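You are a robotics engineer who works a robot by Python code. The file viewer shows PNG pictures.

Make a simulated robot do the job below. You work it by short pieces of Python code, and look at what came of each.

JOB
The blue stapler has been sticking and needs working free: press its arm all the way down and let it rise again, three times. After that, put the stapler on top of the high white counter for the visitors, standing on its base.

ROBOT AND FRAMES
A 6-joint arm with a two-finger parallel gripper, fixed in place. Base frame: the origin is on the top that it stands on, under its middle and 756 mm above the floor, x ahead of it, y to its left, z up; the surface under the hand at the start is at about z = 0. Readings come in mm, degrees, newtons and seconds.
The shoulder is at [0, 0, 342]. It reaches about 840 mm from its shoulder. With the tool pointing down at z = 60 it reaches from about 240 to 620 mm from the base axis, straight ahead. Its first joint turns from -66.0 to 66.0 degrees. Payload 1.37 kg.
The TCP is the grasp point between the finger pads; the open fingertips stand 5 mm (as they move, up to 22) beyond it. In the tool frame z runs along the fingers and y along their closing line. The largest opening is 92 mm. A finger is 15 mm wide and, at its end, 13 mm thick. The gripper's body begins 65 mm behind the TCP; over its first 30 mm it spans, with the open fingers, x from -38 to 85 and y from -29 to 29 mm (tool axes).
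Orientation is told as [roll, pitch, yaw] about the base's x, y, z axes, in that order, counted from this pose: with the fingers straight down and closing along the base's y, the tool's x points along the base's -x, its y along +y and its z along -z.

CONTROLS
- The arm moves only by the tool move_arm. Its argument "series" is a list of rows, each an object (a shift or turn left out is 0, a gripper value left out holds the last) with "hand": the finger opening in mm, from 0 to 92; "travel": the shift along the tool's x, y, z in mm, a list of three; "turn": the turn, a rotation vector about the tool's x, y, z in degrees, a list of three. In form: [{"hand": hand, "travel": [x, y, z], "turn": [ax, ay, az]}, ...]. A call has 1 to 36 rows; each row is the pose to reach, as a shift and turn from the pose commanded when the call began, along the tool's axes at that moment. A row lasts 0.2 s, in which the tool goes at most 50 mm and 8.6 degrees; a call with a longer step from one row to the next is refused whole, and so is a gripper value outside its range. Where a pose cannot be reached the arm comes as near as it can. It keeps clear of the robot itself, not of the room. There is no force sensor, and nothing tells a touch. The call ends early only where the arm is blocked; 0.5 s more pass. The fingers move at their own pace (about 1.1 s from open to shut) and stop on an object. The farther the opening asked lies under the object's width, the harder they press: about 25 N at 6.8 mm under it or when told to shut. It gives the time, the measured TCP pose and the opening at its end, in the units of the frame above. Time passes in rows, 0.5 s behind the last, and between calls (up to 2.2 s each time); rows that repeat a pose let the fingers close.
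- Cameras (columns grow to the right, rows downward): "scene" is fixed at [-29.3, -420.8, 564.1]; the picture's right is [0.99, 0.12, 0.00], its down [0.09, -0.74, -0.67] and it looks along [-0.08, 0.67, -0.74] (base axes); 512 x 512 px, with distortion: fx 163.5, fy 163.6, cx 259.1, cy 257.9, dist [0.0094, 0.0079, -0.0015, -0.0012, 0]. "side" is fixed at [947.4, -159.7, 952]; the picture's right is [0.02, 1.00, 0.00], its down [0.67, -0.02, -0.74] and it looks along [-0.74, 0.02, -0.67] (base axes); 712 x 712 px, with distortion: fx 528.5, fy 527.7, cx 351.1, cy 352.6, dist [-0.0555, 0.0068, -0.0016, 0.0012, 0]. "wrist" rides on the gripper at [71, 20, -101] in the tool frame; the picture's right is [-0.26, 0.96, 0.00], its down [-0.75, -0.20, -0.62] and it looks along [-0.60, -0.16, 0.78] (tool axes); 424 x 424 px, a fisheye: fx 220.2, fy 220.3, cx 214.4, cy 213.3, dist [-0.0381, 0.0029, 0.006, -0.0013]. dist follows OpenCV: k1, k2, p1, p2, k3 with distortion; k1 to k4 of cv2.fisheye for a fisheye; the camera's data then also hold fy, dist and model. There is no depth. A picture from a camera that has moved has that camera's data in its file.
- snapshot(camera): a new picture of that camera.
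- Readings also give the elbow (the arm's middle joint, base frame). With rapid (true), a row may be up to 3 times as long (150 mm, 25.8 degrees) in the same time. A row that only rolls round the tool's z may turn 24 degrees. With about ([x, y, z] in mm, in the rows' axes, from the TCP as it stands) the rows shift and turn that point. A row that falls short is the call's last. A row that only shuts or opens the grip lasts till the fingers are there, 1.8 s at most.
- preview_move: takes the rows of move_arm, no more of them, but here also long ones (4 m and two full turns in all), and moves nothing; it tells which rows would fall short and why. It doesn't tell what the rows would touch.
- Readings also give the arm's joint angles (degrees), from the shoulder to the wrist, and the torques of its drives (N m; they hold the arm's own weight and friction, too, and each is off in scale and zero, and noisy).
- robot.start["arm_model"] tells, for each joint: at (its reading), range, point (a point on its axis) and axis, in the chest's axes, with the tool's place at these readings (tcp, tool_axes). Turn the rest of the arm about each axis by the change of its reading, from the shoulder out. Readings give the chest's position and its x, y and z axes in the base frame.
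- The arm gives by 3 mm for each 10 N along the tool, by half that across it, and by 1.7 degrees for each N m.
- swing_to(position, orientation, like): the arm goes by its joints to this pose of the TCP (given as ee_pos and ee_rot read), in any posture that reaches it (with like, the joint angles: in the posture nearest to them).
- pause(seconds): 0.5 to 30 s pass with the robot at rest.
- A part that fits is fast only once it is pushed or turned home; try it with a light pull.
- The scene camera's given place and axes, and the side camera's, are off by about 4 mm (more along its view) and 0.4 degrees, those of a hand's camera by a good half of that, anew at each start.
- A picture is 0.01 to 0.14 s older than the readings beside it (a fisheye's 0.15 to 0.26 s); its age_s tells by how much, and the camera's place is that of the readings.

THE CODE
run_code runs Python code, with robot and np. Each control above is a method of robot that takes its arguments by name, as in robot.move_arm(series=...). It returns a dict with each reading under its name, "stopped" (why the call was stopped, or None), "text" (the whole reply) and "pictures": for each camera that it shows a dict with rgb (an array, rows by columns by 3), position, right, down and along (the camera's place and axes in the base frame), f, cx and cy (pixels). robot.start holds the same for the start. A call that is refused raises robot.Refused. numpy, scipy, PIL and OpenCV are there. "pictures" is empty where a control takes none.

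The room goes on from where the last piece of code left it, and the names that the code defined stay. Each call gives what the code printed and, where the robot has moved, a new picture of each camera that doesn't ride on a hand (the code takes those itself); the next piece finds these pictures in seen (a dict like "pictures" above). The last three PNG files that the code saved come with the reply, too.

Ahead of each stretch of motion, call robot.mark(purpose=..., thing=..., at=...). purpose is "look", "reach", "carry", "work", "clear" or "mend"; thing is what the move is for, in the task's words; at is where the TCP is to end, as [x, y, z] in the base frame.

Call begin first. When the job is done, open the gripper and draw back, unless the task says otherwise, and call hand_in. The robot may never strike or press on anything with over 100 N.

Request:
begin()

```text
The code runs in /workdir/runs/start0.
time_s: 0.0
ee_pos: [255.0, 275.1, 517.7]
ee_rot: [0.0, -0.1, 0.0]
width: 92.1
joint angles: [-47.3, 9.8, 0.0, 82.1, 0.0, 88.0, 47.3]
joint torques: [0.03, -6.14, 0.1, -5.36, 0.09, 0.01, -0.03]
elbow: [63.1, 65.1, 686.7]
chest position: [-0.5, -0.1, 341.6]
chest axes: [[1.0, -0.0002, 0.0], [0.0002, 1.0, 0.0], [0.0, 0.0, 1.0]]
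at 0 s; pictures: scene, side
```

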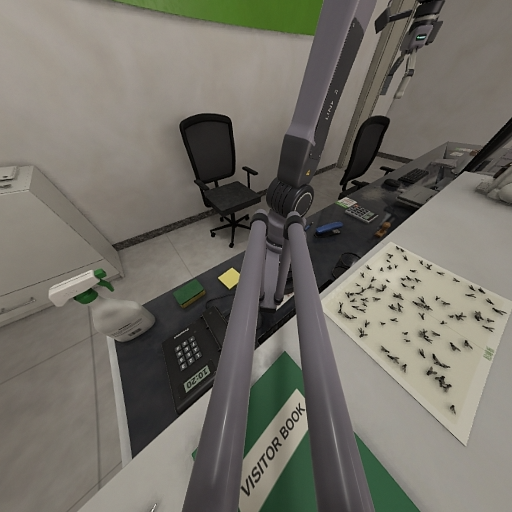

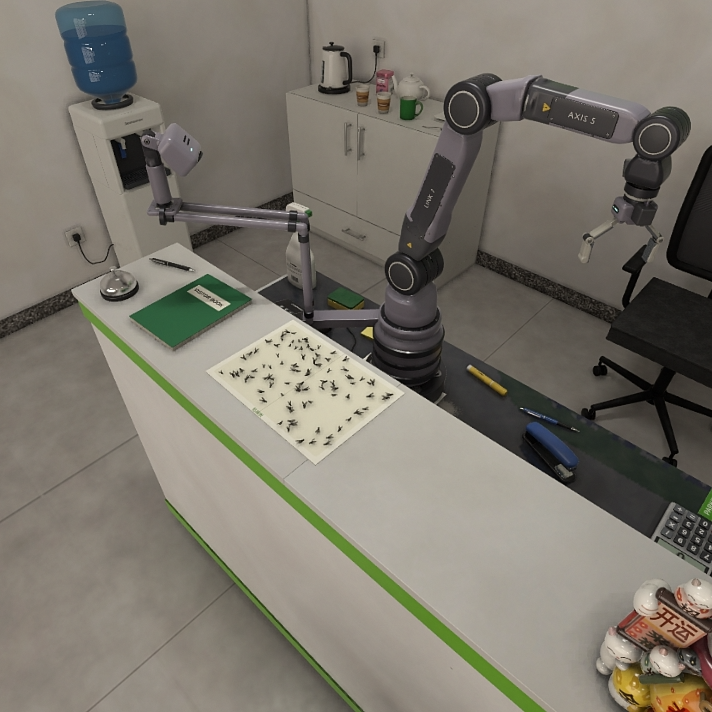

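```python
import cv2, json
from PIL import Image
s=robot.start
print(s.keys())
for k,v in s.items():
    if k not in('pictures',): print(k,v)
for k,p in s['pictures'].items():
    print(k,{a:b for a,b in p.items() if a!='rgb'})
w=robot.snapshot(camera='wrist')
print(w.keys()); print(w['text'])
pw=w['pictures']['wrist']
print({a:b for a,b in pw.items() if a!='rgb'})
Image.fromarray(pw['rgb']).resize((848,848),Image.LANCZOS).save('w0.png')
Image.fromarray(s['pictures']['side']['rgb']).crop((440,340,712,612)).resize((1088,1088),Image.LANCZOS).save('side0.png')
Image.fromarray(s['pictures']['scene']['rgb']).crop((280,140,480,340)).resize((1000,1000),Image.LANCZOS).save('scene0.png')
```

```text
dict_keys(['stopped', 'text', 'time_s', 'ee_pos', 'ee_rot', 'width', 'joint angles', 'joint torques', 'elbow', 'chest position', 'chest axes', 'pictures', 'arm_model'])
stopped None
text time_s: 0.0
ee_pos: [255.0, 275.1, 517.7]
ee_rot: [0.0, -0.1, 0.0]
width: 92.1
joint angles: [-47.3, 9.8, 0.0, 82.1, 0.0, 88.0, 47.3]
joint torques: [0.03, -6.14, 0.1, -5.36, 0.09, 0.01, -0.03]
elbow: [63.1, 65.1, 686.7]
chest position: [-0.5, -0.1, 341.6]
chest axes: [[1.0, -0.0002, 0.0], [0.0002, 1.0, 0.0], [0.0, 0.0, 1.0]]
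time_s 0.0
ee_pos [255.0, 275.1, 517.7]
ee_rot [0.0, -0.1, 0.0]
width 92.1
joint angles [-47.3, 9.8, 0.0, 82.1, 0.0, 88.0, 47.3]
joint torques [0.03, -6.14, 0.1, -5.36, 0.09, 0.01, -0.03]
elbow [63.1, 65.1, 686.7]
chest position [-0.5, -0.1, 341.6]
chest axes [[1.0, -0.0002, 0.0], [0.0002, 1.0, 0.0], [0.0, 0.0, 1.0]]
arm_model {'at': [-47.33, 9.83, 0.0, 82.12, 0.0, 88.04, 47.34], 'range': [[-64.0, 64.0], [-84.0, 118.0], [0.0, 0.0], [2.0, 147.0], [-164.0, 164.0], [-115.0, 115.0], [-172.0, 172.0]], 'point': [[0.0, 0.0, -122.0], [0.0, 0.0, 0.0], [12.4, 13.5, 106.0], [61.8, 67.1, 348.0], [123.5, 134.1, 375.3], [253.2, 274.8, 368.8], [253.3, 274.8, 300.8]], 'axis': [[0.0, 0.0, -1.0], [-0.7353, 0.6777, 0.0], [0.0, 0.0, 0.0], [-0.7353, 0.6777, 0.0], [0.6773, 0.7349, -0.0341], [-0.7353, 0.6777, 0.0], [0.0, 0.0001, -1.0]], 'slides': [False, False, False, False, False, False, False], 'tcp': [253.3, 274.8, 174.8], 'tool_axes': [[-1.0, 0.0001, 0.0], [0.0001, 1.0, 0.0001], [0.0, 0.0001, -1.0]]}
scene {'position': array([ -29.3, -420.8,  564.1]), 'right': array([0.9933, 0.1155, 0.    ]), 'down': array([ 0.0857, -0.7365, -0.671 ]), 'along': array([-0.0775,  0.6665, -0.7415]), 'f': 163.5, 'cx': 259.1, 'cy': 257.9, 'fy': 163.6, 'dist': array([ 0.0094,  0.0079, -0.0015, -0.0012,  0.    ]), 'model': 'radial', 'age_s': 0.11}
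wrist {'position': array([182. , 294.2, 617.4]), 'right': array([ 0.2618,  0.9651, -0.0013]), 'down': array([ 0.7526, -0.2032,  0.6264]), 'along': array([ 0.6043, -0.1649, -0.7795]), 'f': 220.2, 'cx': 214.4, 'cy': 213.3, 'fy': 220.3, 'dist': array([-0.0381,  0.0029,  0.006 , -0.0013]), 'model': 'fisheye', 'age_s': 0.232}
side {'position': array([ 947.4, -159.7,  952. ]), 'right': array([0.0242, 0.9997, 0.    ]), 'down': array([ 0.667 , -0.0162, -0.7449]), 'along': array([-0.7447,  0.018 , -0.6672]), 'f': 528.5, 'cx': 351.1, 'cy': 352.6, 'fy': 527.7, 'dist': array([-0.0555,  0.0068, -0.0016,  0.0012,  0.    ]), 'model': 'radial', 'age_s': 0.099}
dict_keys(['stopped', 'text', 'taken', 'pictures'])
taken
{'position': array([182. , 294.2, 617.4]), 'right': array([ 0.2618,  0.9651, -0.0013]), 'down': array([ 0.7526, -0.2032,  0.6264]), 'along': array([ 0.6043, -0.1649, -0.7795]), 'f': 220.2, 'cx': 214.4, 'cy': 213.3, 'fy': 220.3, 'dist': array([-0.0381,  0.0029,  0.006 , -0.0013]), 'model': 'fisheye', 'age_s': 0.232}
at 0 s; pictures: w0.png, side0.png, scene0.png
```

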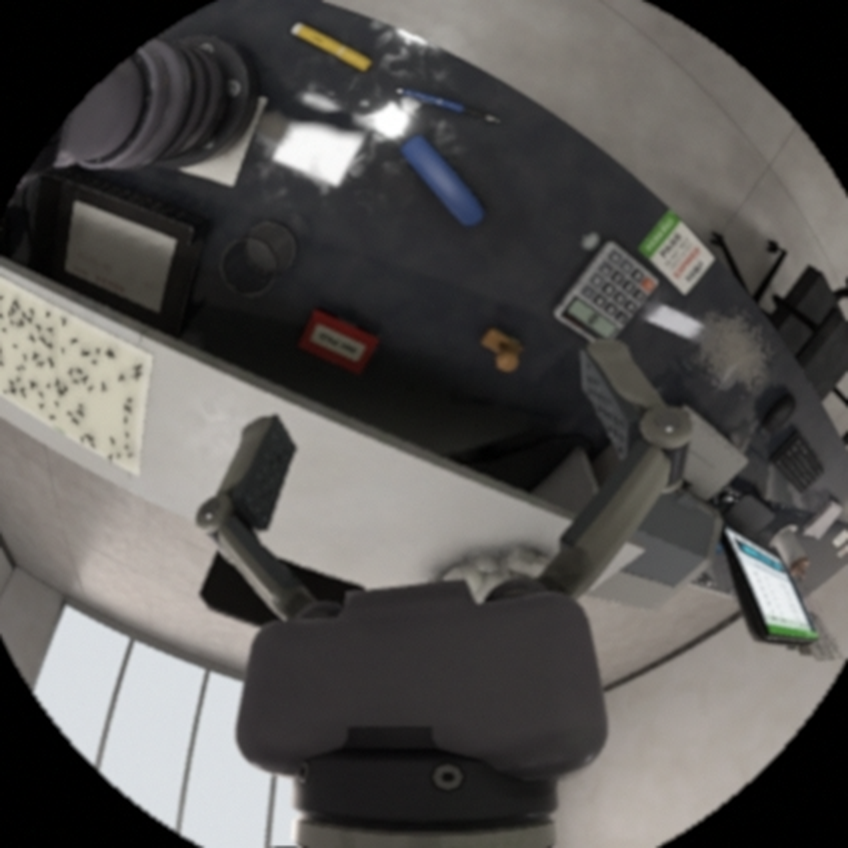

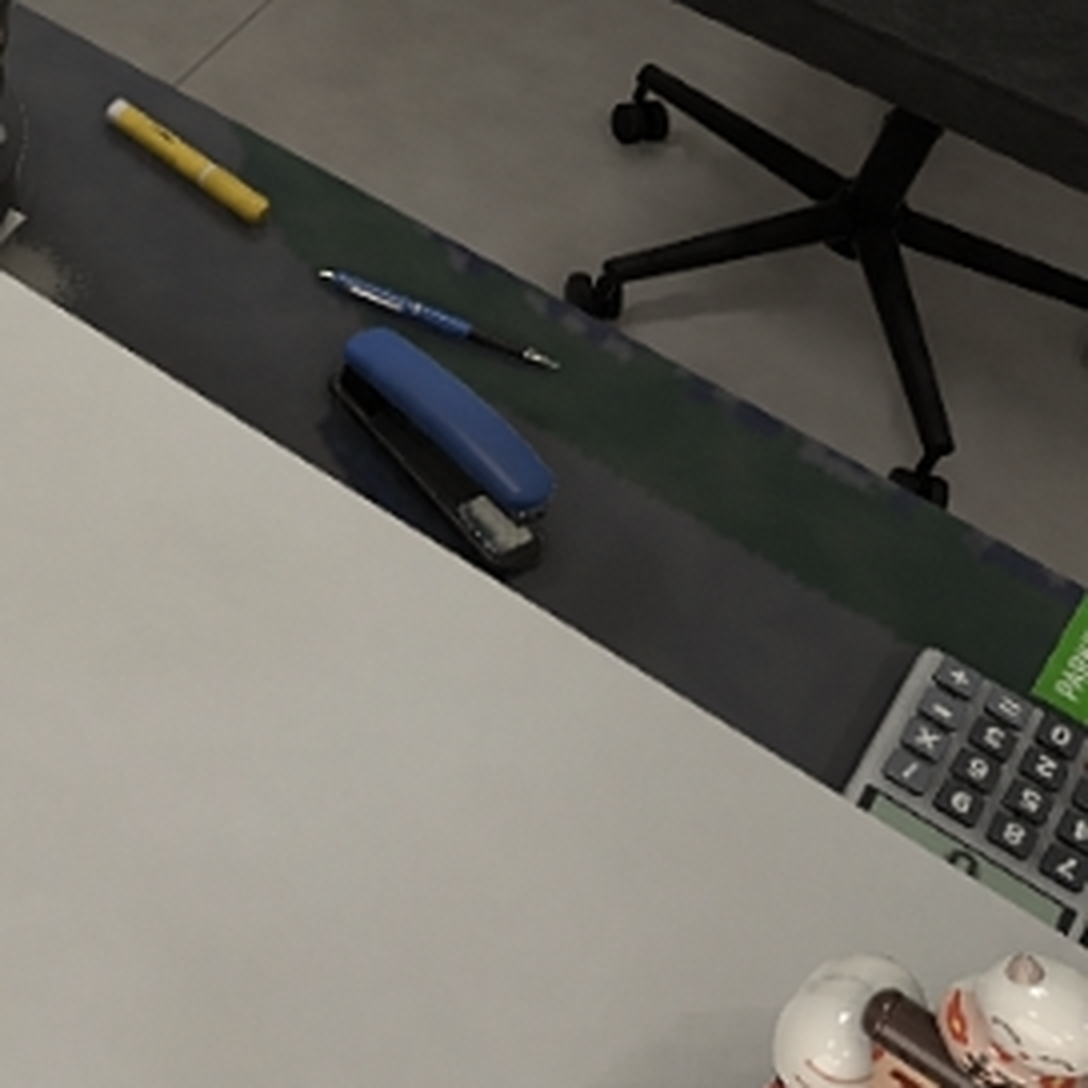

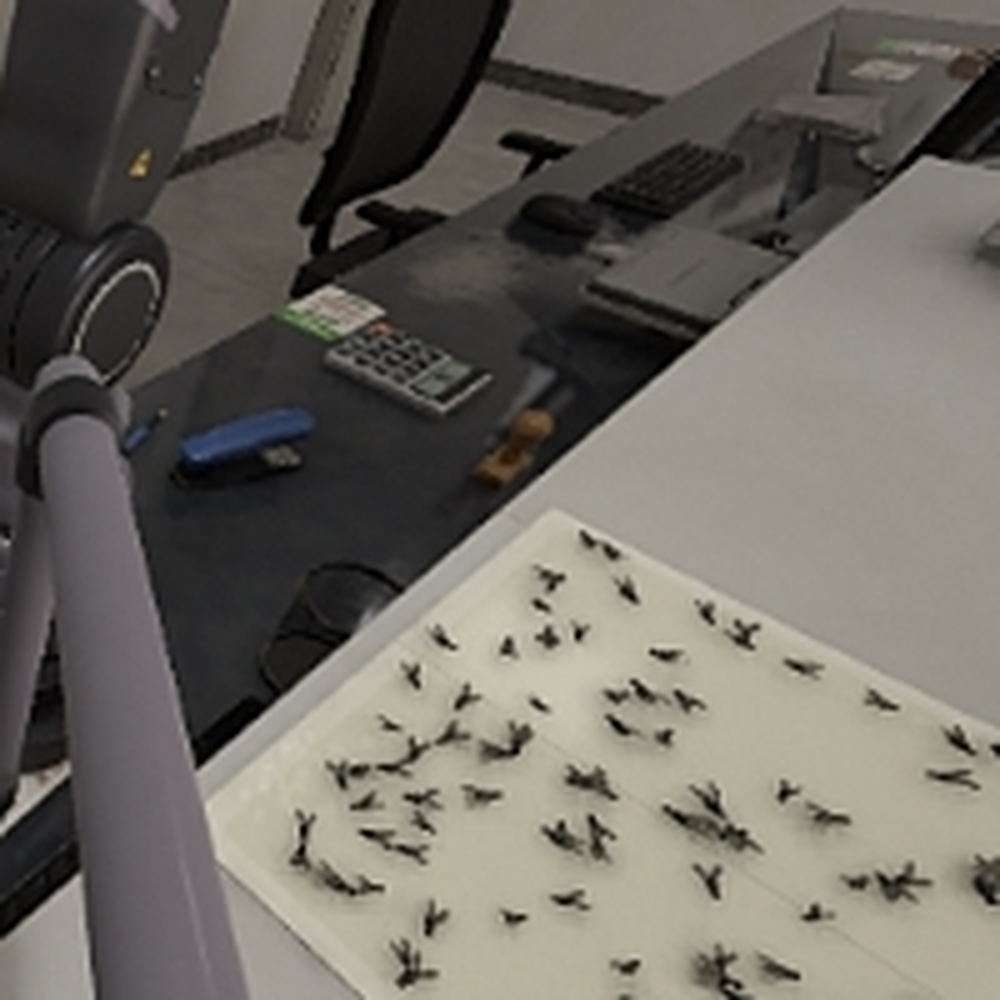

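```python
def Rm(p): return np.array([p['right'],p['down'],p['along']],float)
def K(p): return np.array([[p['f'],0,p['cx']],[0,p.get('fy',p['f']),p['cy']],[0,0,1.]])
def ray(p,uv):
    uv=np.array(uv,float).reshape(-1,1,2)
    if p['model']=='fisheye': n=cv2.fisheye.undistortPoints(uv,K(p),np.array(p['dist'],float))
    else: n=cv2.undistortPointsIter(uv,K(p),np.array(p['dist'],float),None,None,(3,100,1e-9))
    n=n.reshape(-1,2); d=np.c_[n,np.ones(len(n))]@Rm(p)
    d/=np.linalg.norm(d,axis=1)[:,None]
    return d[0] if len(d)==1 else d
def proj(p,X):
    X=np.array(X,float).reshape(-1,3); c=(X-p['position'])@Rm(p).T
    if p['model']=='fisheye':
        r=np.hypot(c[:,0],c[:,1]); th=np.arctan2(r,c[:,2]); k=p['dist']
        td=th*(1+k[0]*th**2+k[1]*th**4+k[2]*th**6+k[3]*th**8)
        uv=np.c_[p['f']*td*c[:,0]/r+p['cx'],p['fy']*td*c[:,1]/r+p['cy']]
    else:
        uv,_=cv2.projectPoints(c,np.zeros(3),np.zeros(3),K(p),np.array(p['dist'],float)); uv=uv.reshape(-1,2)
    return uv[0] if len(uv)==1 else uv
def onz(p,uv,z):
    d=ray(p,uv); o=np.array(p['position'],float); return o+d*(z-o[2])/d[2]
def tri(*obs):
    A=np.zeros((3,3));b=np.zeros(3);L=[]
    for p,uv in obs:
        d=ray(p,uv);M=np.eye(3)-np.outer(d,d);A+=M;b+=M@p['position'];L.append((M,p['position']))
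    X=np.linalg.solve(A,b)
    return X.round(1),[round(float(np.linalg.norm(M@(X-o))),1) for M,o in L]
def crop(p,box,sc,name,gain=1.0,gamma=1.0,grid=10):
    im=np.array(Image.fromarray(p['rgb']).crop(box).resize(((box[2]-box[0])*sc,(box[3]-box[1])*sc),Image.BICUBIC)).astype(float)
    im=np.clip(255*(im*gain/255)**gamma,0,255).astype(np.uint8).copy()
    if grid:
        for u in range((box[0]//grid+1)*grid,box[2],grid):
            x=int((u-box[0]+.5)*sc); cv2.line(im,(x,0),(x,8),(255,255,0),1); cv2.putText(im,str(u),(x-12,20),0,.38,(255,255,0),1)
        for v in range((box[1]//grid+1)*grid,box[3],grid):
            y=int((v-box[1]+.5)*sc); cv2.line(im,(0,y),(8,y),(255,255,0),1); cv2.putText(im,str(v),(10,y+4),0,.38,(255,255,0),1)
    if name: Image.fromarray(im).save(name)
    return im
sd0=s['pictures']['side']; sc0=s['pictures']['scene']; w0=pw
crop(sd0,(505,405,595,495),11,'a.png',gamma=.6)
crop(sc0,(305,210,355,250),20,'b.png',gamma=.6)
crop(w0,(185,55,255,125),14,'c.png',gamma=.6)
# flypaper corners
print('fly corner near',tri((sd0,(405,393)),(sc0,(391,241.5)),(w0,(77,177))))
print('fly corner 2',tri((sd0,(315.5,463)),(w0,(69,238))))
print('fly corner 3',tri((sd0,(295,319)),(sc0,(319,300))))
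print('fly corner 4',tri((sd0,(206.5,371)),(sc0,(466,446))))
print('stapler top',tri((sd0,(552,444)),(sc0,(329,227)),(w0,(221.5,90.5))))
```

```text
fly corner near (array([288.1, -45.2, 258.7]), [1.9, 2.9, 3.2])
fly corner 2 (array([ 438.4, -203.8,  259.6]), [0.7, 0.7])
fly corner 3 (array([  71.8, -254.3,  266.4]), [2.4, 2.4])
fly corner 4 (array([ 219.3, -418.1,  258.4]), [0.7, 0.7])
stapler top (array([247.5, 292.8,  49.6]), [1.5, 0.8, 1.3])
at 0 s; pictures: a.png, b.png, c.png
```

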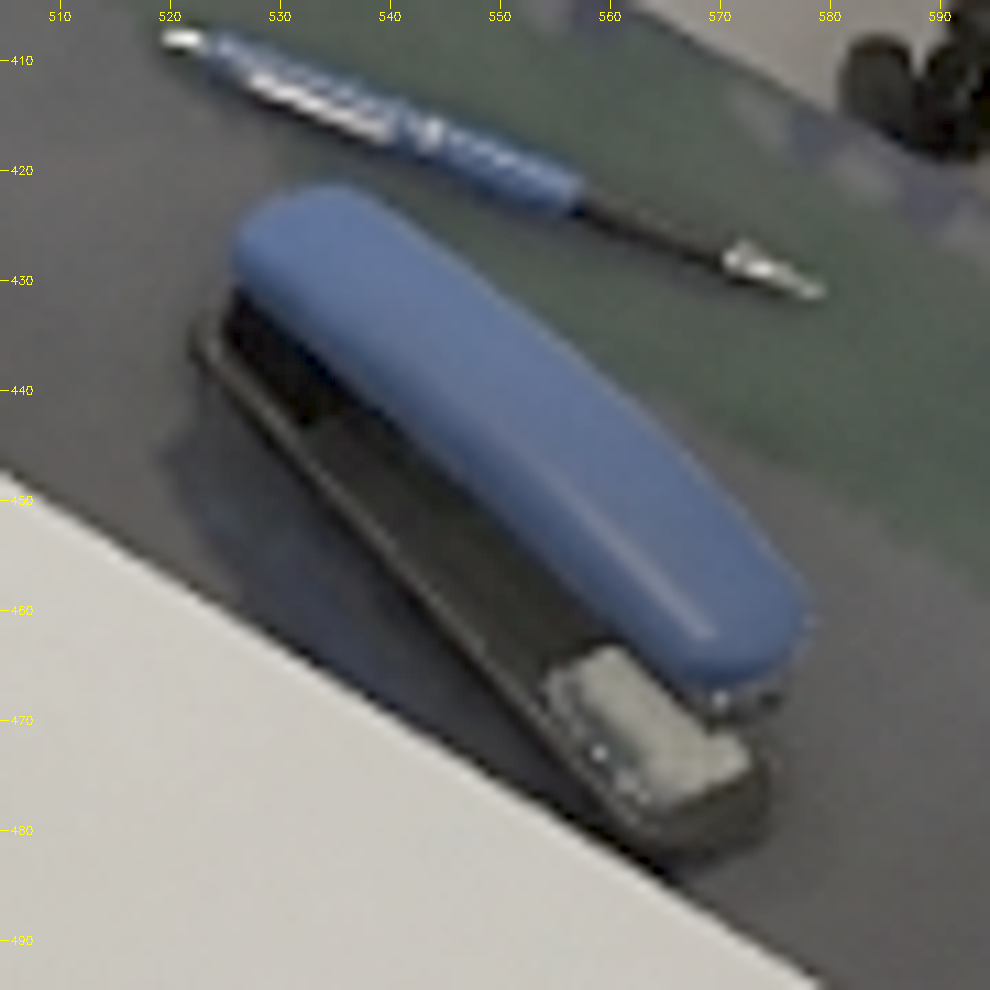

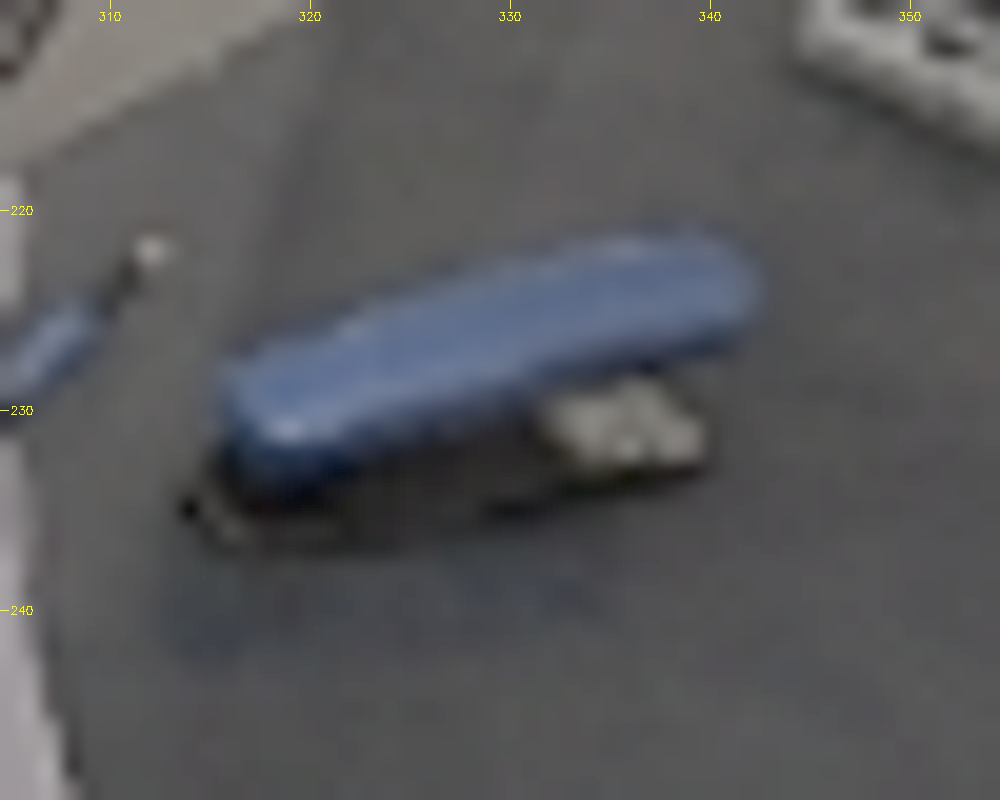

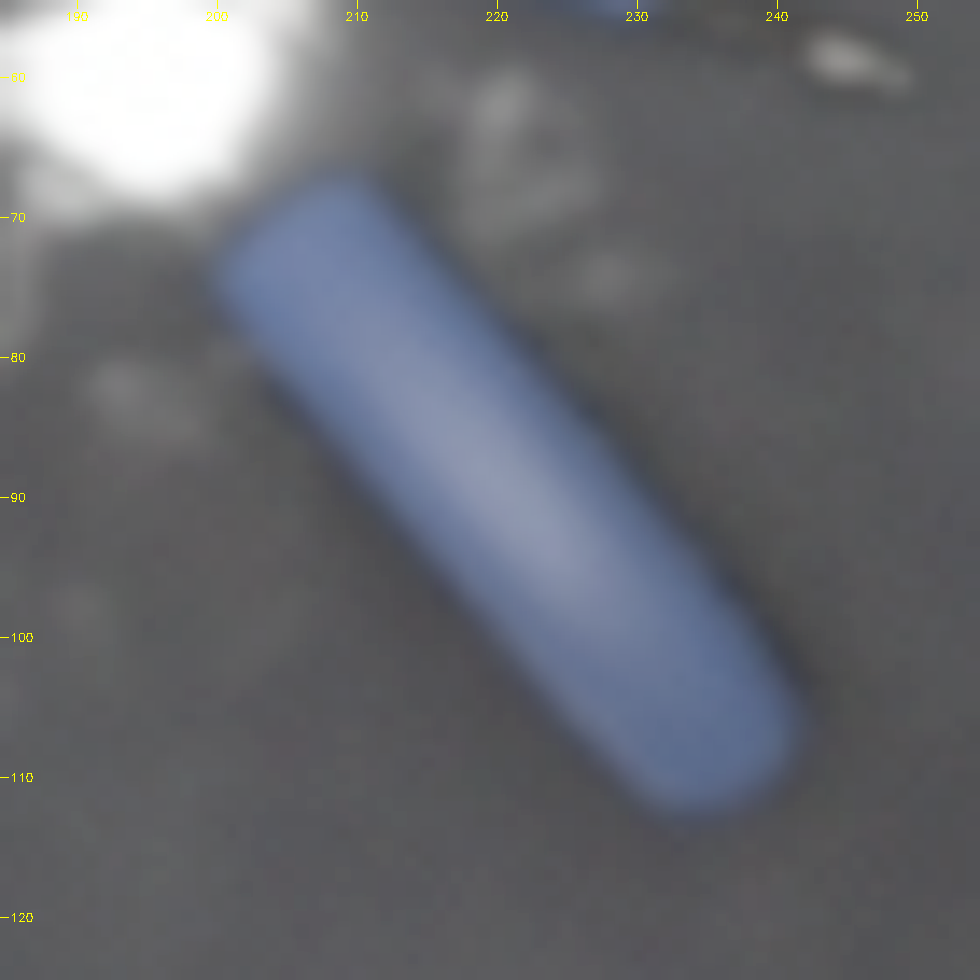

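```python
print('pen tip',tri((sd0,(573.3,428.7)),(sc0,(312,222)),(w0,(244.6,58.6))))
print('pen tip sd+w',tri((sd0,(573.3,428.7)),(w0,(244.6,58.6))))
print('pen back',tri((sd0,(521,408)),(w0,(199.5,45.5))))
print('marker white',tri((sd0,(469,367.5)),(w0,(148.5,14.5))))
print('marker end',tri((sd0,(504.5,392)),(w0,(182,32))))
print('anvil',tri((sd0,(563.7,470.5)),(sc0,(335.8,230.7))))
for z in (0,10):
    print(z,[onz(sd0,uv,z).round(1) for uv in [(522,437),(563,482),(574.5,476)]])
for z in (40,50,60):
    print(z,'rear',onz(w0,(204,70),z).round(1),'front',onz(w0,(238.8,110.5),z).round(1))
print('rear',tri((sd0,(529.5,424)),(w0,(205,71)),(sc0,(317.5,229.5))))
print('front',tri((sd0,(574,462)),(w0,(238,109.5)),(sc0,(341,223))))
print('counter inner edge side',[onz(sd0,uv,260).round() for uv in [(178,243),(440,408),(505,447.5),(579,494.5),(712,577)]])
print('counter inner edge wrist',[onz(w0,uv,260).round() for uv in [(3,132),(90,172),(170,213),(230,238),(280,260)]])
print('counter outer edge side',[onz(sd0,uv,260).round() for uv in [(71,290),(285,480),(450,620),(560,710)]])
print('cat',[onz(sd0,uv,260).round() for uv in [(598,670),(612,705),(640,620)]])
def ortho(p,z,x0,x1,y0,y1,res=1.0,gamma=.7):
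    xs=np.arange(x1,x0,-res); ys=np.arange(y1,y0,-res)
    X,Y=np.meshgrid(xs,ys,indexing='ij')
    uv=proj(p,np.c_[X.ravel(),Y.ravel(),np.full(X.size,z)]).astype(np.float32)
    im=cv2.remap(p['rgb'],uv[:,0].reshape(X.shape),uv[:,1].reshape(X.shape),cv2.INTER_CUBIC)
    im=(255*(im/255.)**gamma).astype(np.uint8).copy()
    st=100 if res>=.8 else 20
    for x in range((int(x0)//st+1)*st,int(x1),st):
        r=int((x1-x)/res); cv2.line(im,(0,r),(12,r),(255,0,0),1); cv2.putText(im,'x%d'%x,(14,r+4),0,.4,(255,0,0),1)
        for y in range((int(y0)//st+1)*st,int(y1),st):
            c=int((y1-y)/res); cv2.circle(im,(c,r),1,(255,0,0),-1)
    for y in range((int(y0)//st+1)*st,int(y1),st):
        c=int((y1-y)/res); cv2.putText(im,'y%d'%y,(c-14,14),0,.4,(255,0,0),1)
    return im
Image.fromarray(ortho(sd0,260,-200,800,-650,500)).save('a.png')
Image.fromarray(ortho(w0,0,-100,800,-300,800)).save('b.png')
Image.fromarray(ortho(w0,260,-100,900,-400,800)).save('c.png')
```

```text
pen tip (array([177.5, 373.9,  16. ]), [2.4, 1.5, 1.1])
pen tip sd+w (array([176.6, 374.3,  12.4]), [1.2, 1.2])
pen back (array([110.2, 270.3,  12.5]), [3.2, 3.2])
marker white (array([-32.3, 171.4,  12.6]), [3.5, 3.5])
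marker end (array([ 58.3, 240.4,  15.6]), [1.5, 1.5])
anvil (array([294.7, 310.6,  17.2]), [0.4, 0.4])
0 [array([186.5, 252.3,   0. ]), array([311.8, 308.7,   0. ]), array([297.5, 338.7,   0. ])]
10 [array([194.5, 248. ,  10. ]), array([318.5, 303.8,  10. ]), array([304.3, 333.5,  10. ])]
40 rear [183.7 266.3  40. ] front [313.9 323.7  40. ]
50 rear [183.7 266.7  50. ] front [311.6 323.2  50. ]
60 rear [183.7 267.2  60. ] front [309.4 322.7  60. ]
rear (array([186.5, 264.7,  47.3]), [5.6, 3.5, 2.8])
front (array([306. , 319. ,  61.2]), [2.1, 2.3, 1.3])
counter inner edge side [array([-260., -578.,  260.]), array([325.,  12., 260.]), array([415., 106., 260.]), array([509., 198., 260.]), array([647., 339., 260.])]
counter inner edge wrist [array([  85., -206.,  260.]), array([287.,   0., 260.]), array([434., 128., 260.]), array([539., 234., 260.]), array([659., 346., 260.])]
counter outer edge side [array([ -56., -782.,  260.]), array([ 469., -251.,  260.]), array([687., -28., 260.]), array([793.,  82., 260.])]
cat [array([753., 140., 260.]), array([791., 143., 260.]), array([698., 215., 260.])]
at 0 s; pictures: a.png, b.png, c.png
```

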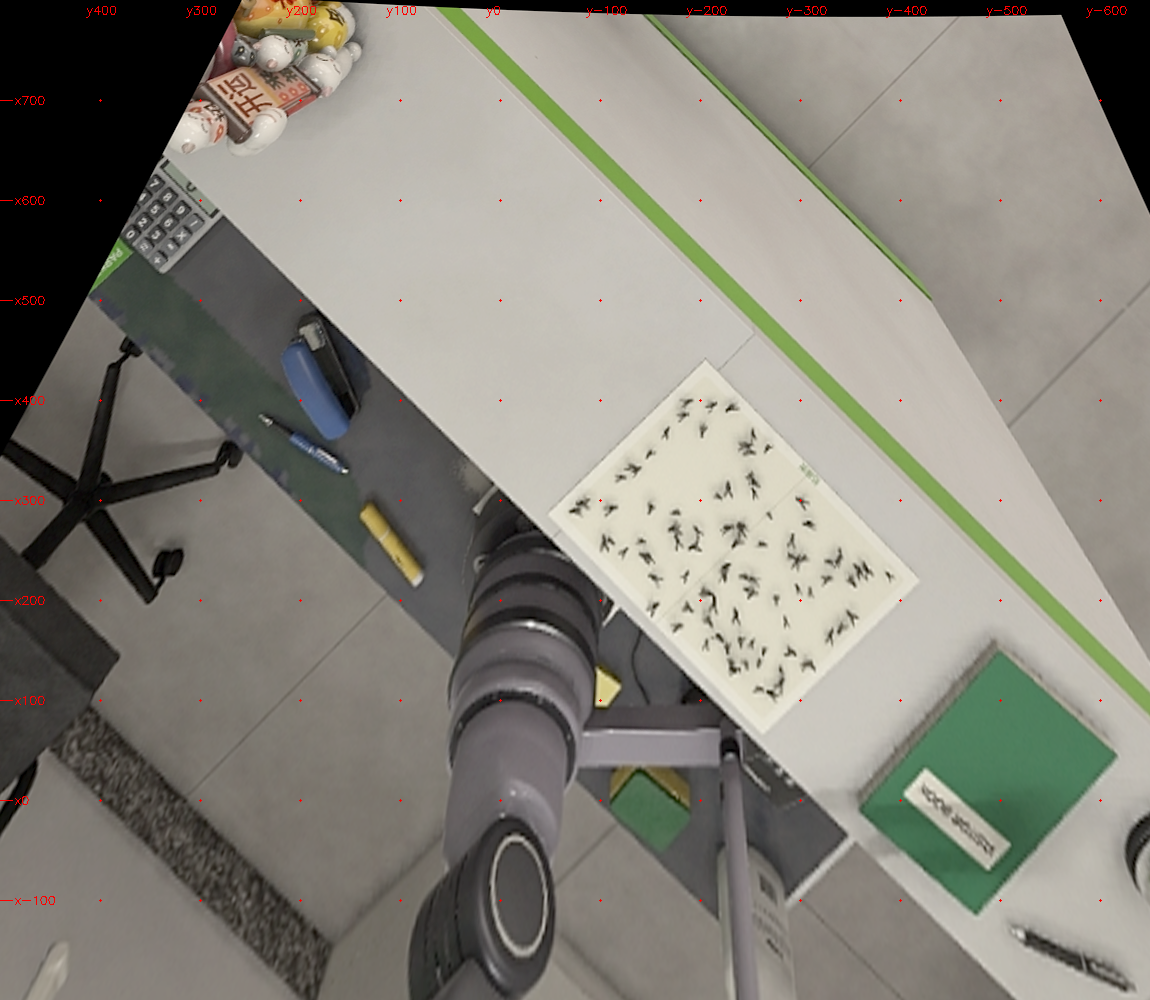

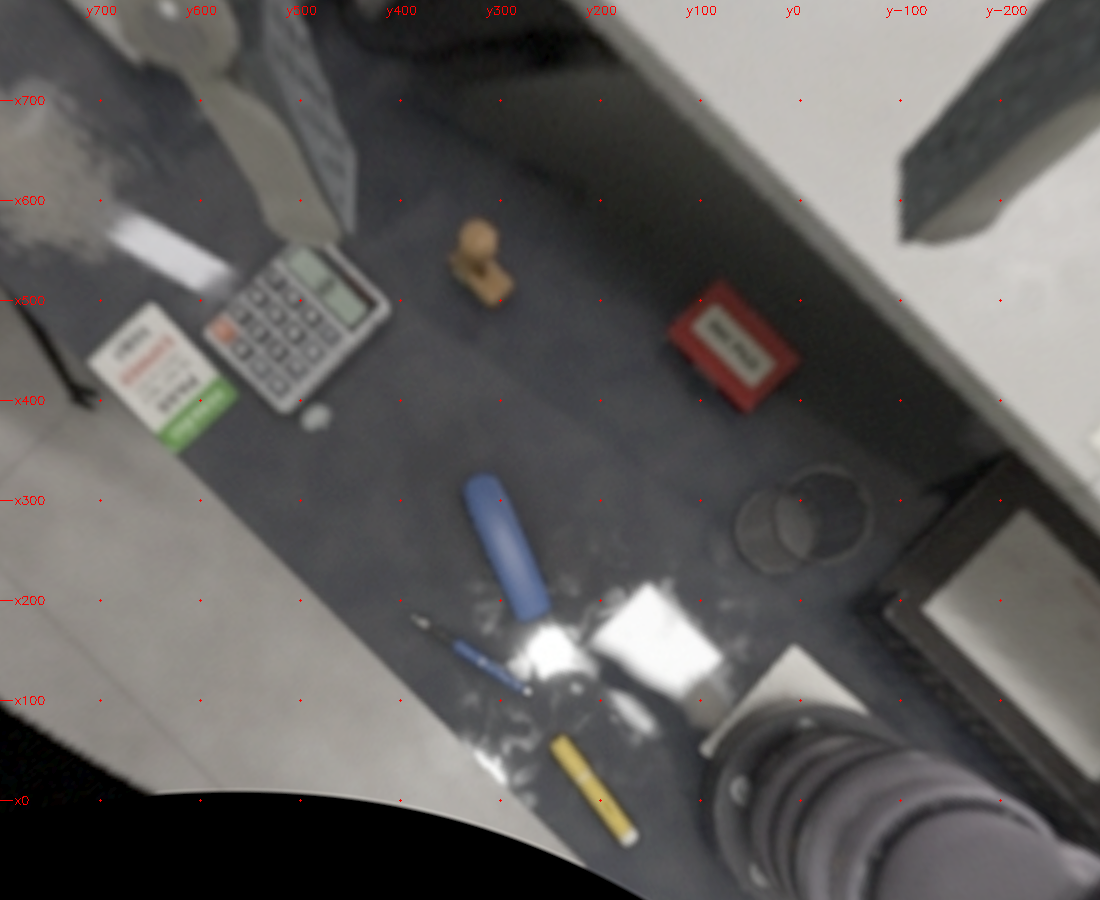

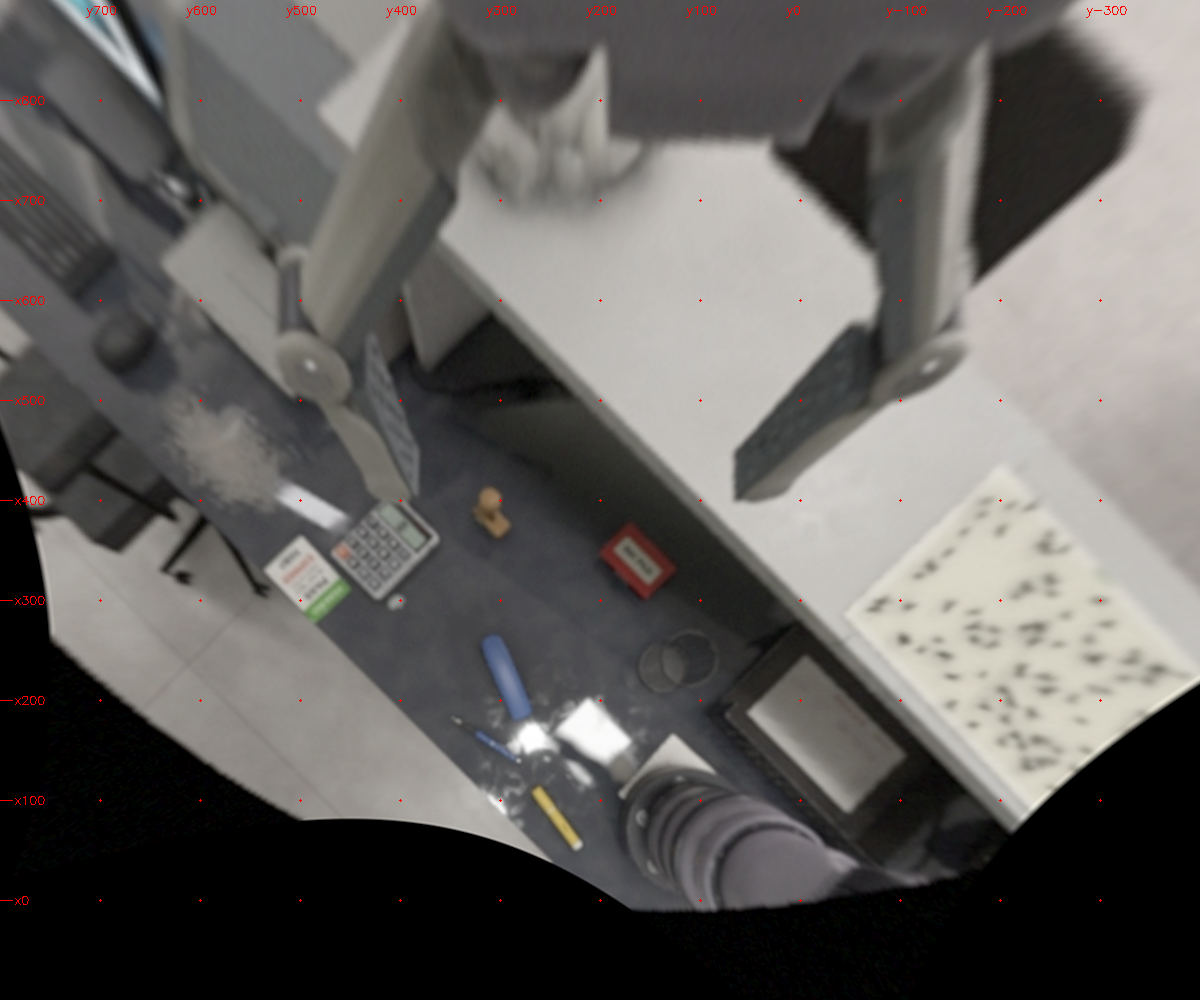

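```python
from scipy.spatial.transform import Rotation as Ro, Slerp
R0=np.diag([-1.,1,-1])
def Rof(rpy): return Ro.from_euler('xyz',rpy,degrees=True).as_matrix()@R0
cmd={'p':np.array([253.8,274.9,517.0]),'R':Rof([0,0,0]),'h':92}
log=[]
def rows_of(poses):
    out=[]
    for p,R,h in poses:
        out.append({'hand':float(h),'travel':[float(a) for a in cmd['R'].T@(np.array(p)-cmd['p'])],'turn':[float(a) for a in Ro.from_matrix(cmd['R'].T@R).as_rotvec(degrees=True)]})
    return out
def run(poses,**kw):
    r=robot.move_arm(series=rows_of(poses),**kw)
    p,R,h=poses[-1]; cmd.update(p=np.array(p,float),R=R,h=h); log.append((cmd['p'].copy(),r))
    print('cmd',cmd['p'].round(1),'ee',r['ee_pos'],r['ee_rot'],'w',r['width'],'stopped',r['stopped'],'t',r['time_s']); print('  q',r['joint angles'],'tau',r['joint torques'])
    return r
def ease(n):
    t=np.arange(1,n+1)/n; return 0.5-0.5*np.cos(np.pi*t)
def line(p1,R1,h1,n,p0=None,Rs=None,h0=None,hfast=1.0):
    p0=cmd['p'] if p0 is None else np.array(p0,float); Rs=cmd['R'] if Rs is None else Rs; h0=cmd['h'] if h0 is None else h0
    sl=Slerp([0,1],Ro.from_matrix([Rs,R1]))
    return [(p0+(np.array(p1)-p0)*u,sl(min(u,1)).as_matrix(),h0+(h1-h0)*min(1,hfast*(i+1)/n)) for i,u in enumerate(ease(n))]
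def fk(q):
    m=s['arm_model']; T=np.eye(4); axs=[]
    for a,at,pt,ax in zip(q,m['at'],m['point'],m['axis']):
        ax=np.array(ax,float); pt=np.array(pt,float)
        if np.linalg.norm(ax)<.1: axs.append(None); continue
        ax/=np.linalg.norm(ax)
        axs.append((T[:3,:3]@ax,T[:3,:3]@pt+T[:3,3]+s['chest position']))
        Rj=Ro.from_rotvec(ax*np.radians(a-at)).as_matrix(); M=np.eye(4); M[:3,:3]=Rj; M[:3,3]=pt-Rj@pt; T=T@M
    return T[:3,:3]@m['tcp']+T[:3,3]+s['chest position'],axs
P=line([289,313,165],Rof([0,0,24]),0,13,hfast=1.4)
print(robot.preview_move(series=rows_of(P))['text'])
robot.mark(purpose='reach',thing="blue stapler's arm",at=[289,313,165])
r=run(P); print(r['text']); print(r['pictures'].keys())
w1=robot.snapshot(camera='wrist')['pictures']['wrist']; print(w1['position'],fk(r['joint angles'])[0])
crop(w1,(0,0,424,424),2,'a.png',gamma=.7,grid=50)
```

```text
every row is in reach
cmd [289. 313. 165.] ee [288.1, 313.2, 164.3] [-0.2, 0.2, 24.0] w 0.3 stopped None t 3.0
  q [-47.5, 41.8, 0.0, 109.0, -0.2, 29.5, 23.7] tau [-0.03, -9.85, 0.24, -3.37, -0.01, 0.21, 0.02]
time_s: 3.0
ee_pos: [288.1, 313.2, 164.3]
ee_rot: [-0.2, 0.2, 24.0]
width: 0.3
joint angles: [-47.5, 41.8, 0.0, 109.0, -0.2, 29.5, 23.7]
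joint torques: [-0.03, -9.85, 0.24, -3.37, -0.01, 0.21, 0.02]
elbow: [177.9, 191.3, 586.9]
joints allow a turn about the tool's z of: [150.0, -190.0]
chest position: [-0.5, -0.1, 341.6]
chest axes: [[1.0, 0.0, 0.0], [0.0, 1.0, 0.0], [0.0, 0.0, 1.0]]
dict_keys([])
[214.8 301.6 265.5] [286.57383824 312.70708462 163.56120705]
at 3 s; pictures: scene, side, a.png
```

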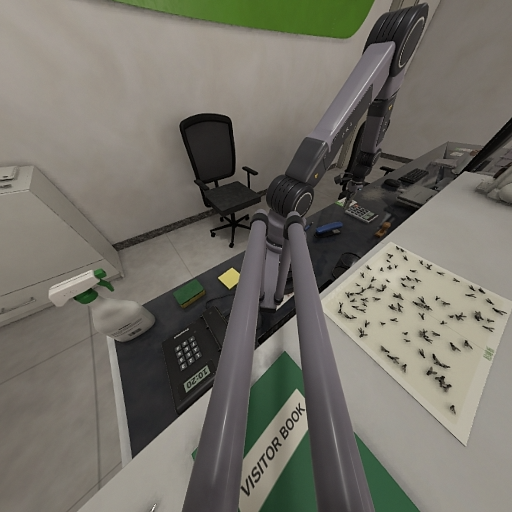

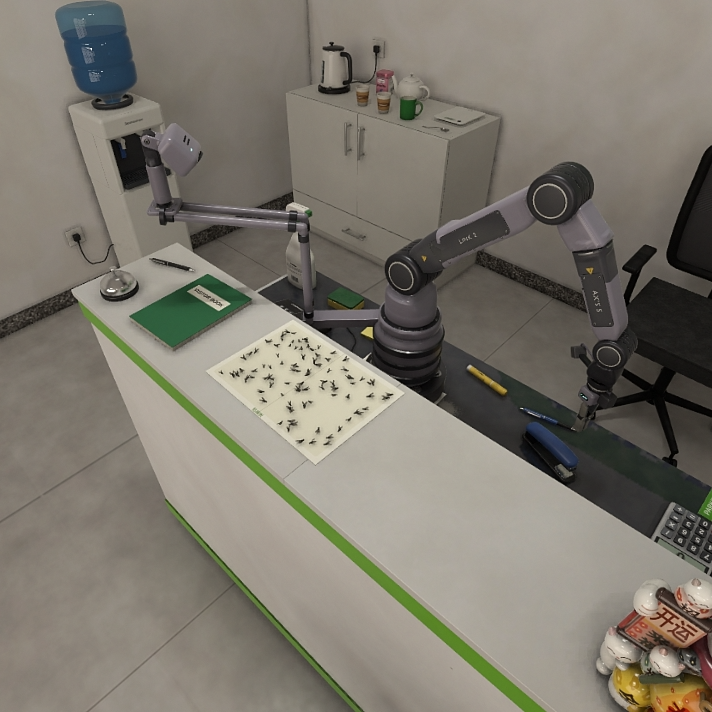

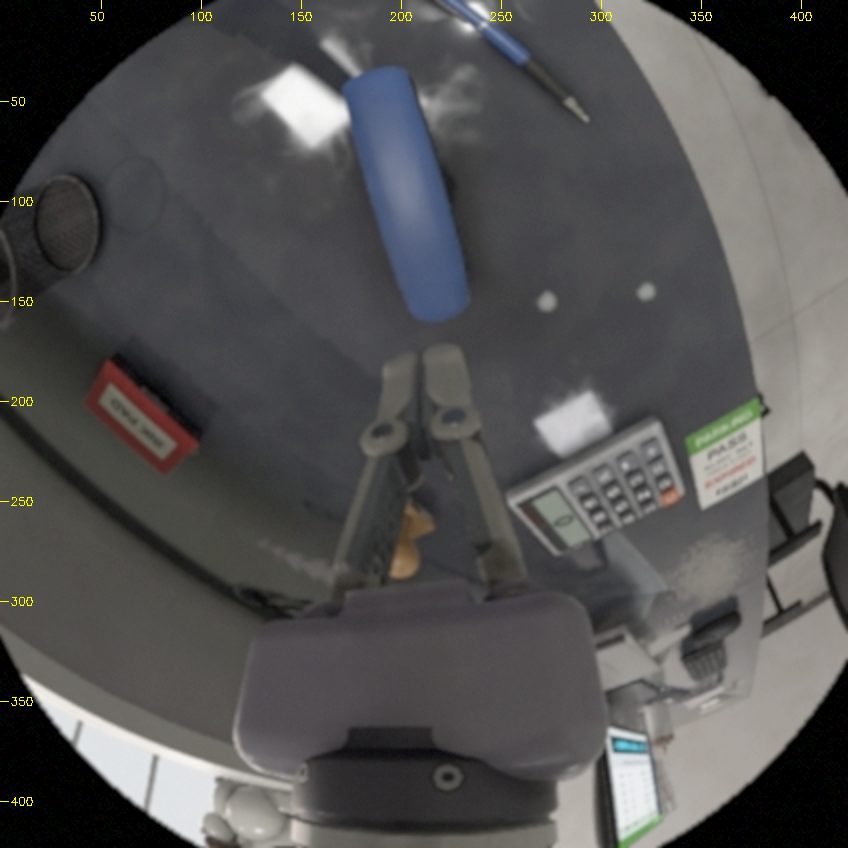

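```python
sd1=seen['side']; sc1=seen['scene']
crop(w1,(150,20,310,200),6,'a.png',gamma=.7)
crop(sd1,(510,370,630,490),9,'b.png',gamma=.6)
Image.fromarray(np.hstack([ortho(w1,55,150,350,230,370,.25),ortho(w0,55,150,350,230,370,.25)])).save('c.png')
print(proj(sd1,[288.1,313.2,164.3]),proj(sd1,[288.1,313.2,164.3-22]))
print(proj(w1,[288.1,313.2,164.3]),proj(w1,[288.1,313.2,164.3-22]))
print('pen tip',tri((w1,(287,53.5)),(w0,(244.6,58.6))),tri((w1,(287,53.5)),(sd0,(573.3,428.7))))
```

```text
[584.14656181 423.35592763] [580.86331866 430.58297515]
[215.4787394 204.5300878] [215.42751765 184.59242798]
pen tip (array([177.9, 376.2,  11.7]), [1.0, 1.0]) (array([178.4, 373.9,  14.8]), [2.0, 2.0])
at 3 s; pictures: a.png, b.png, c.png
```

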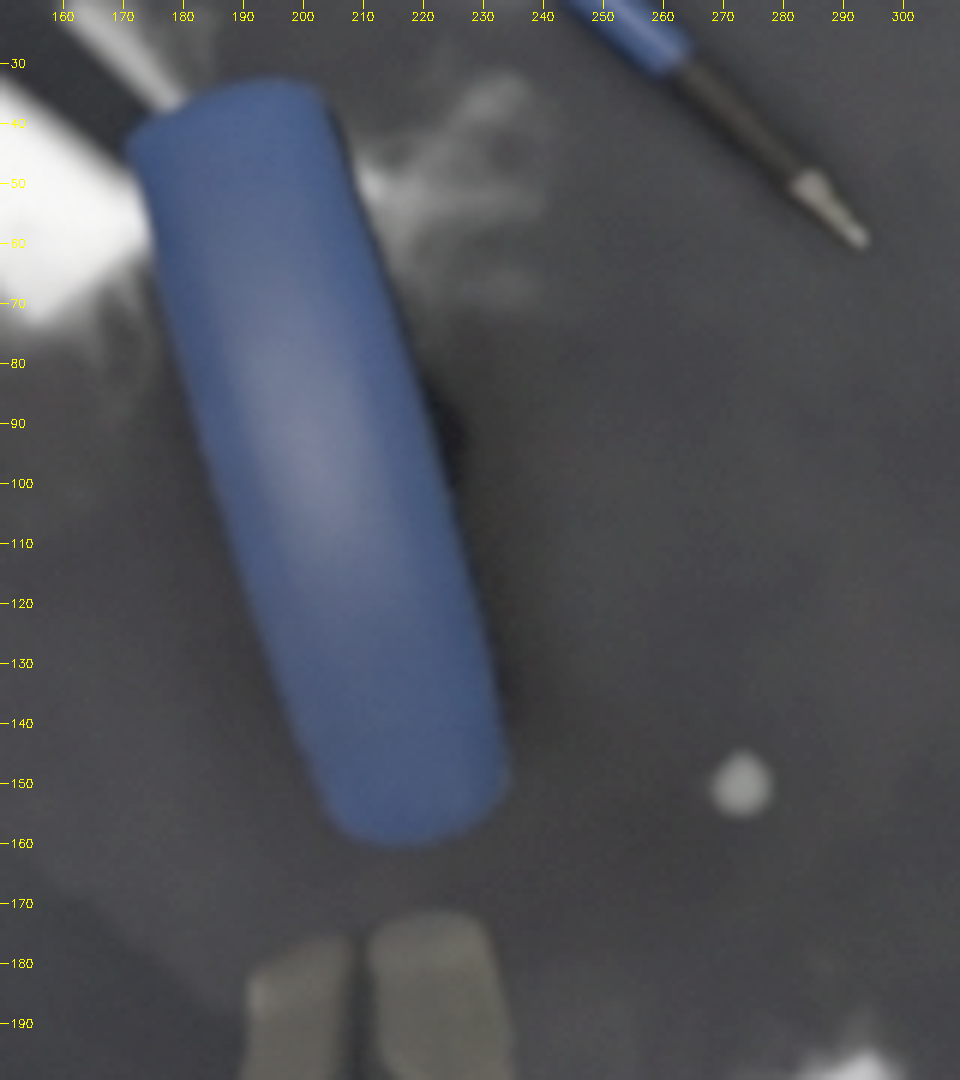

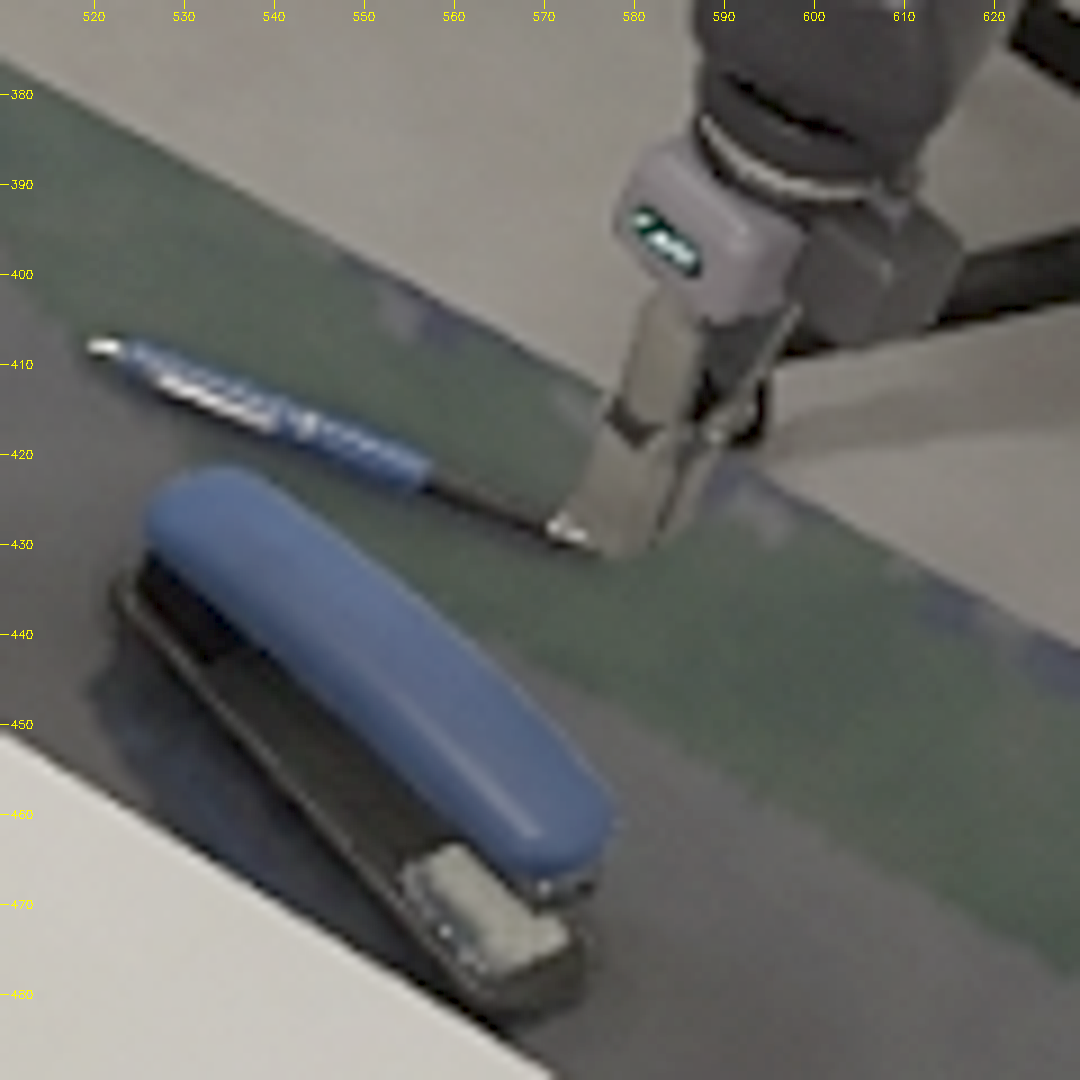

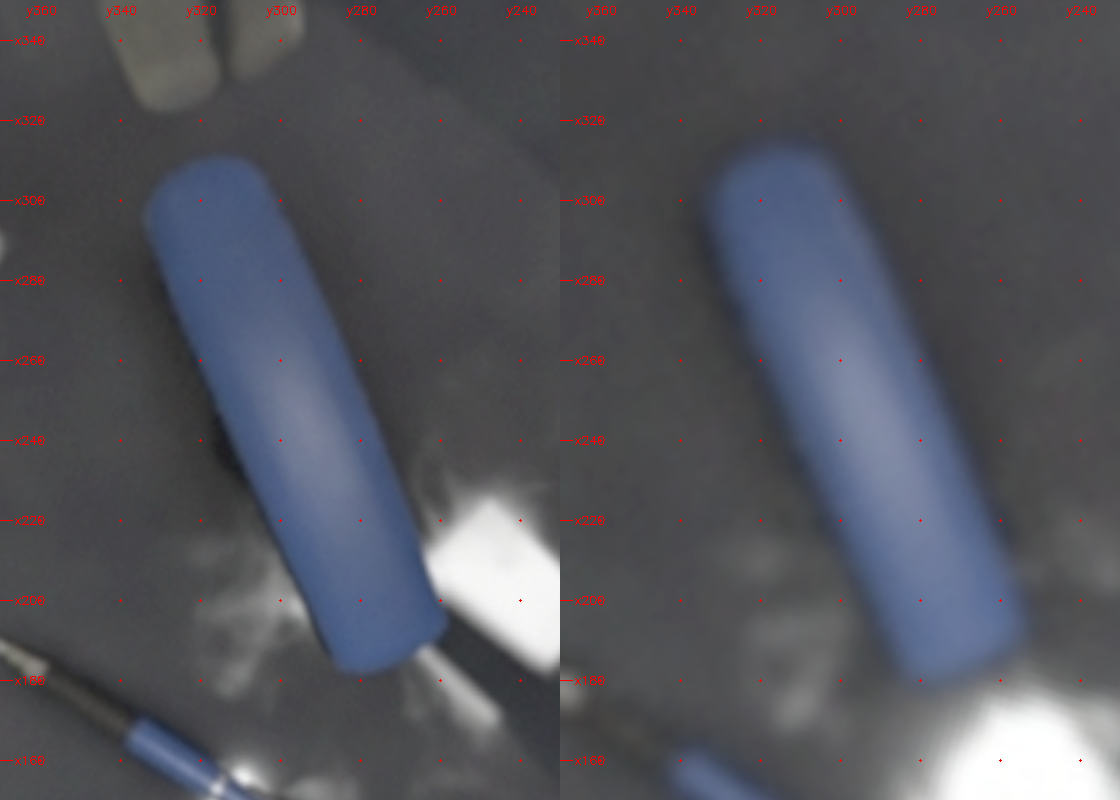

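```python
crop(w1,(240,180,400,300),7,'a.png',gamma=.8)
crop(w0,(265,95,365,180),11,'b.png',gamma=.8)
crop(sd0,(632,470,712,590),9,'c.png',gamma=.8)
```

```text
at 3 s; pictures: a.png, b.png, c.png
```

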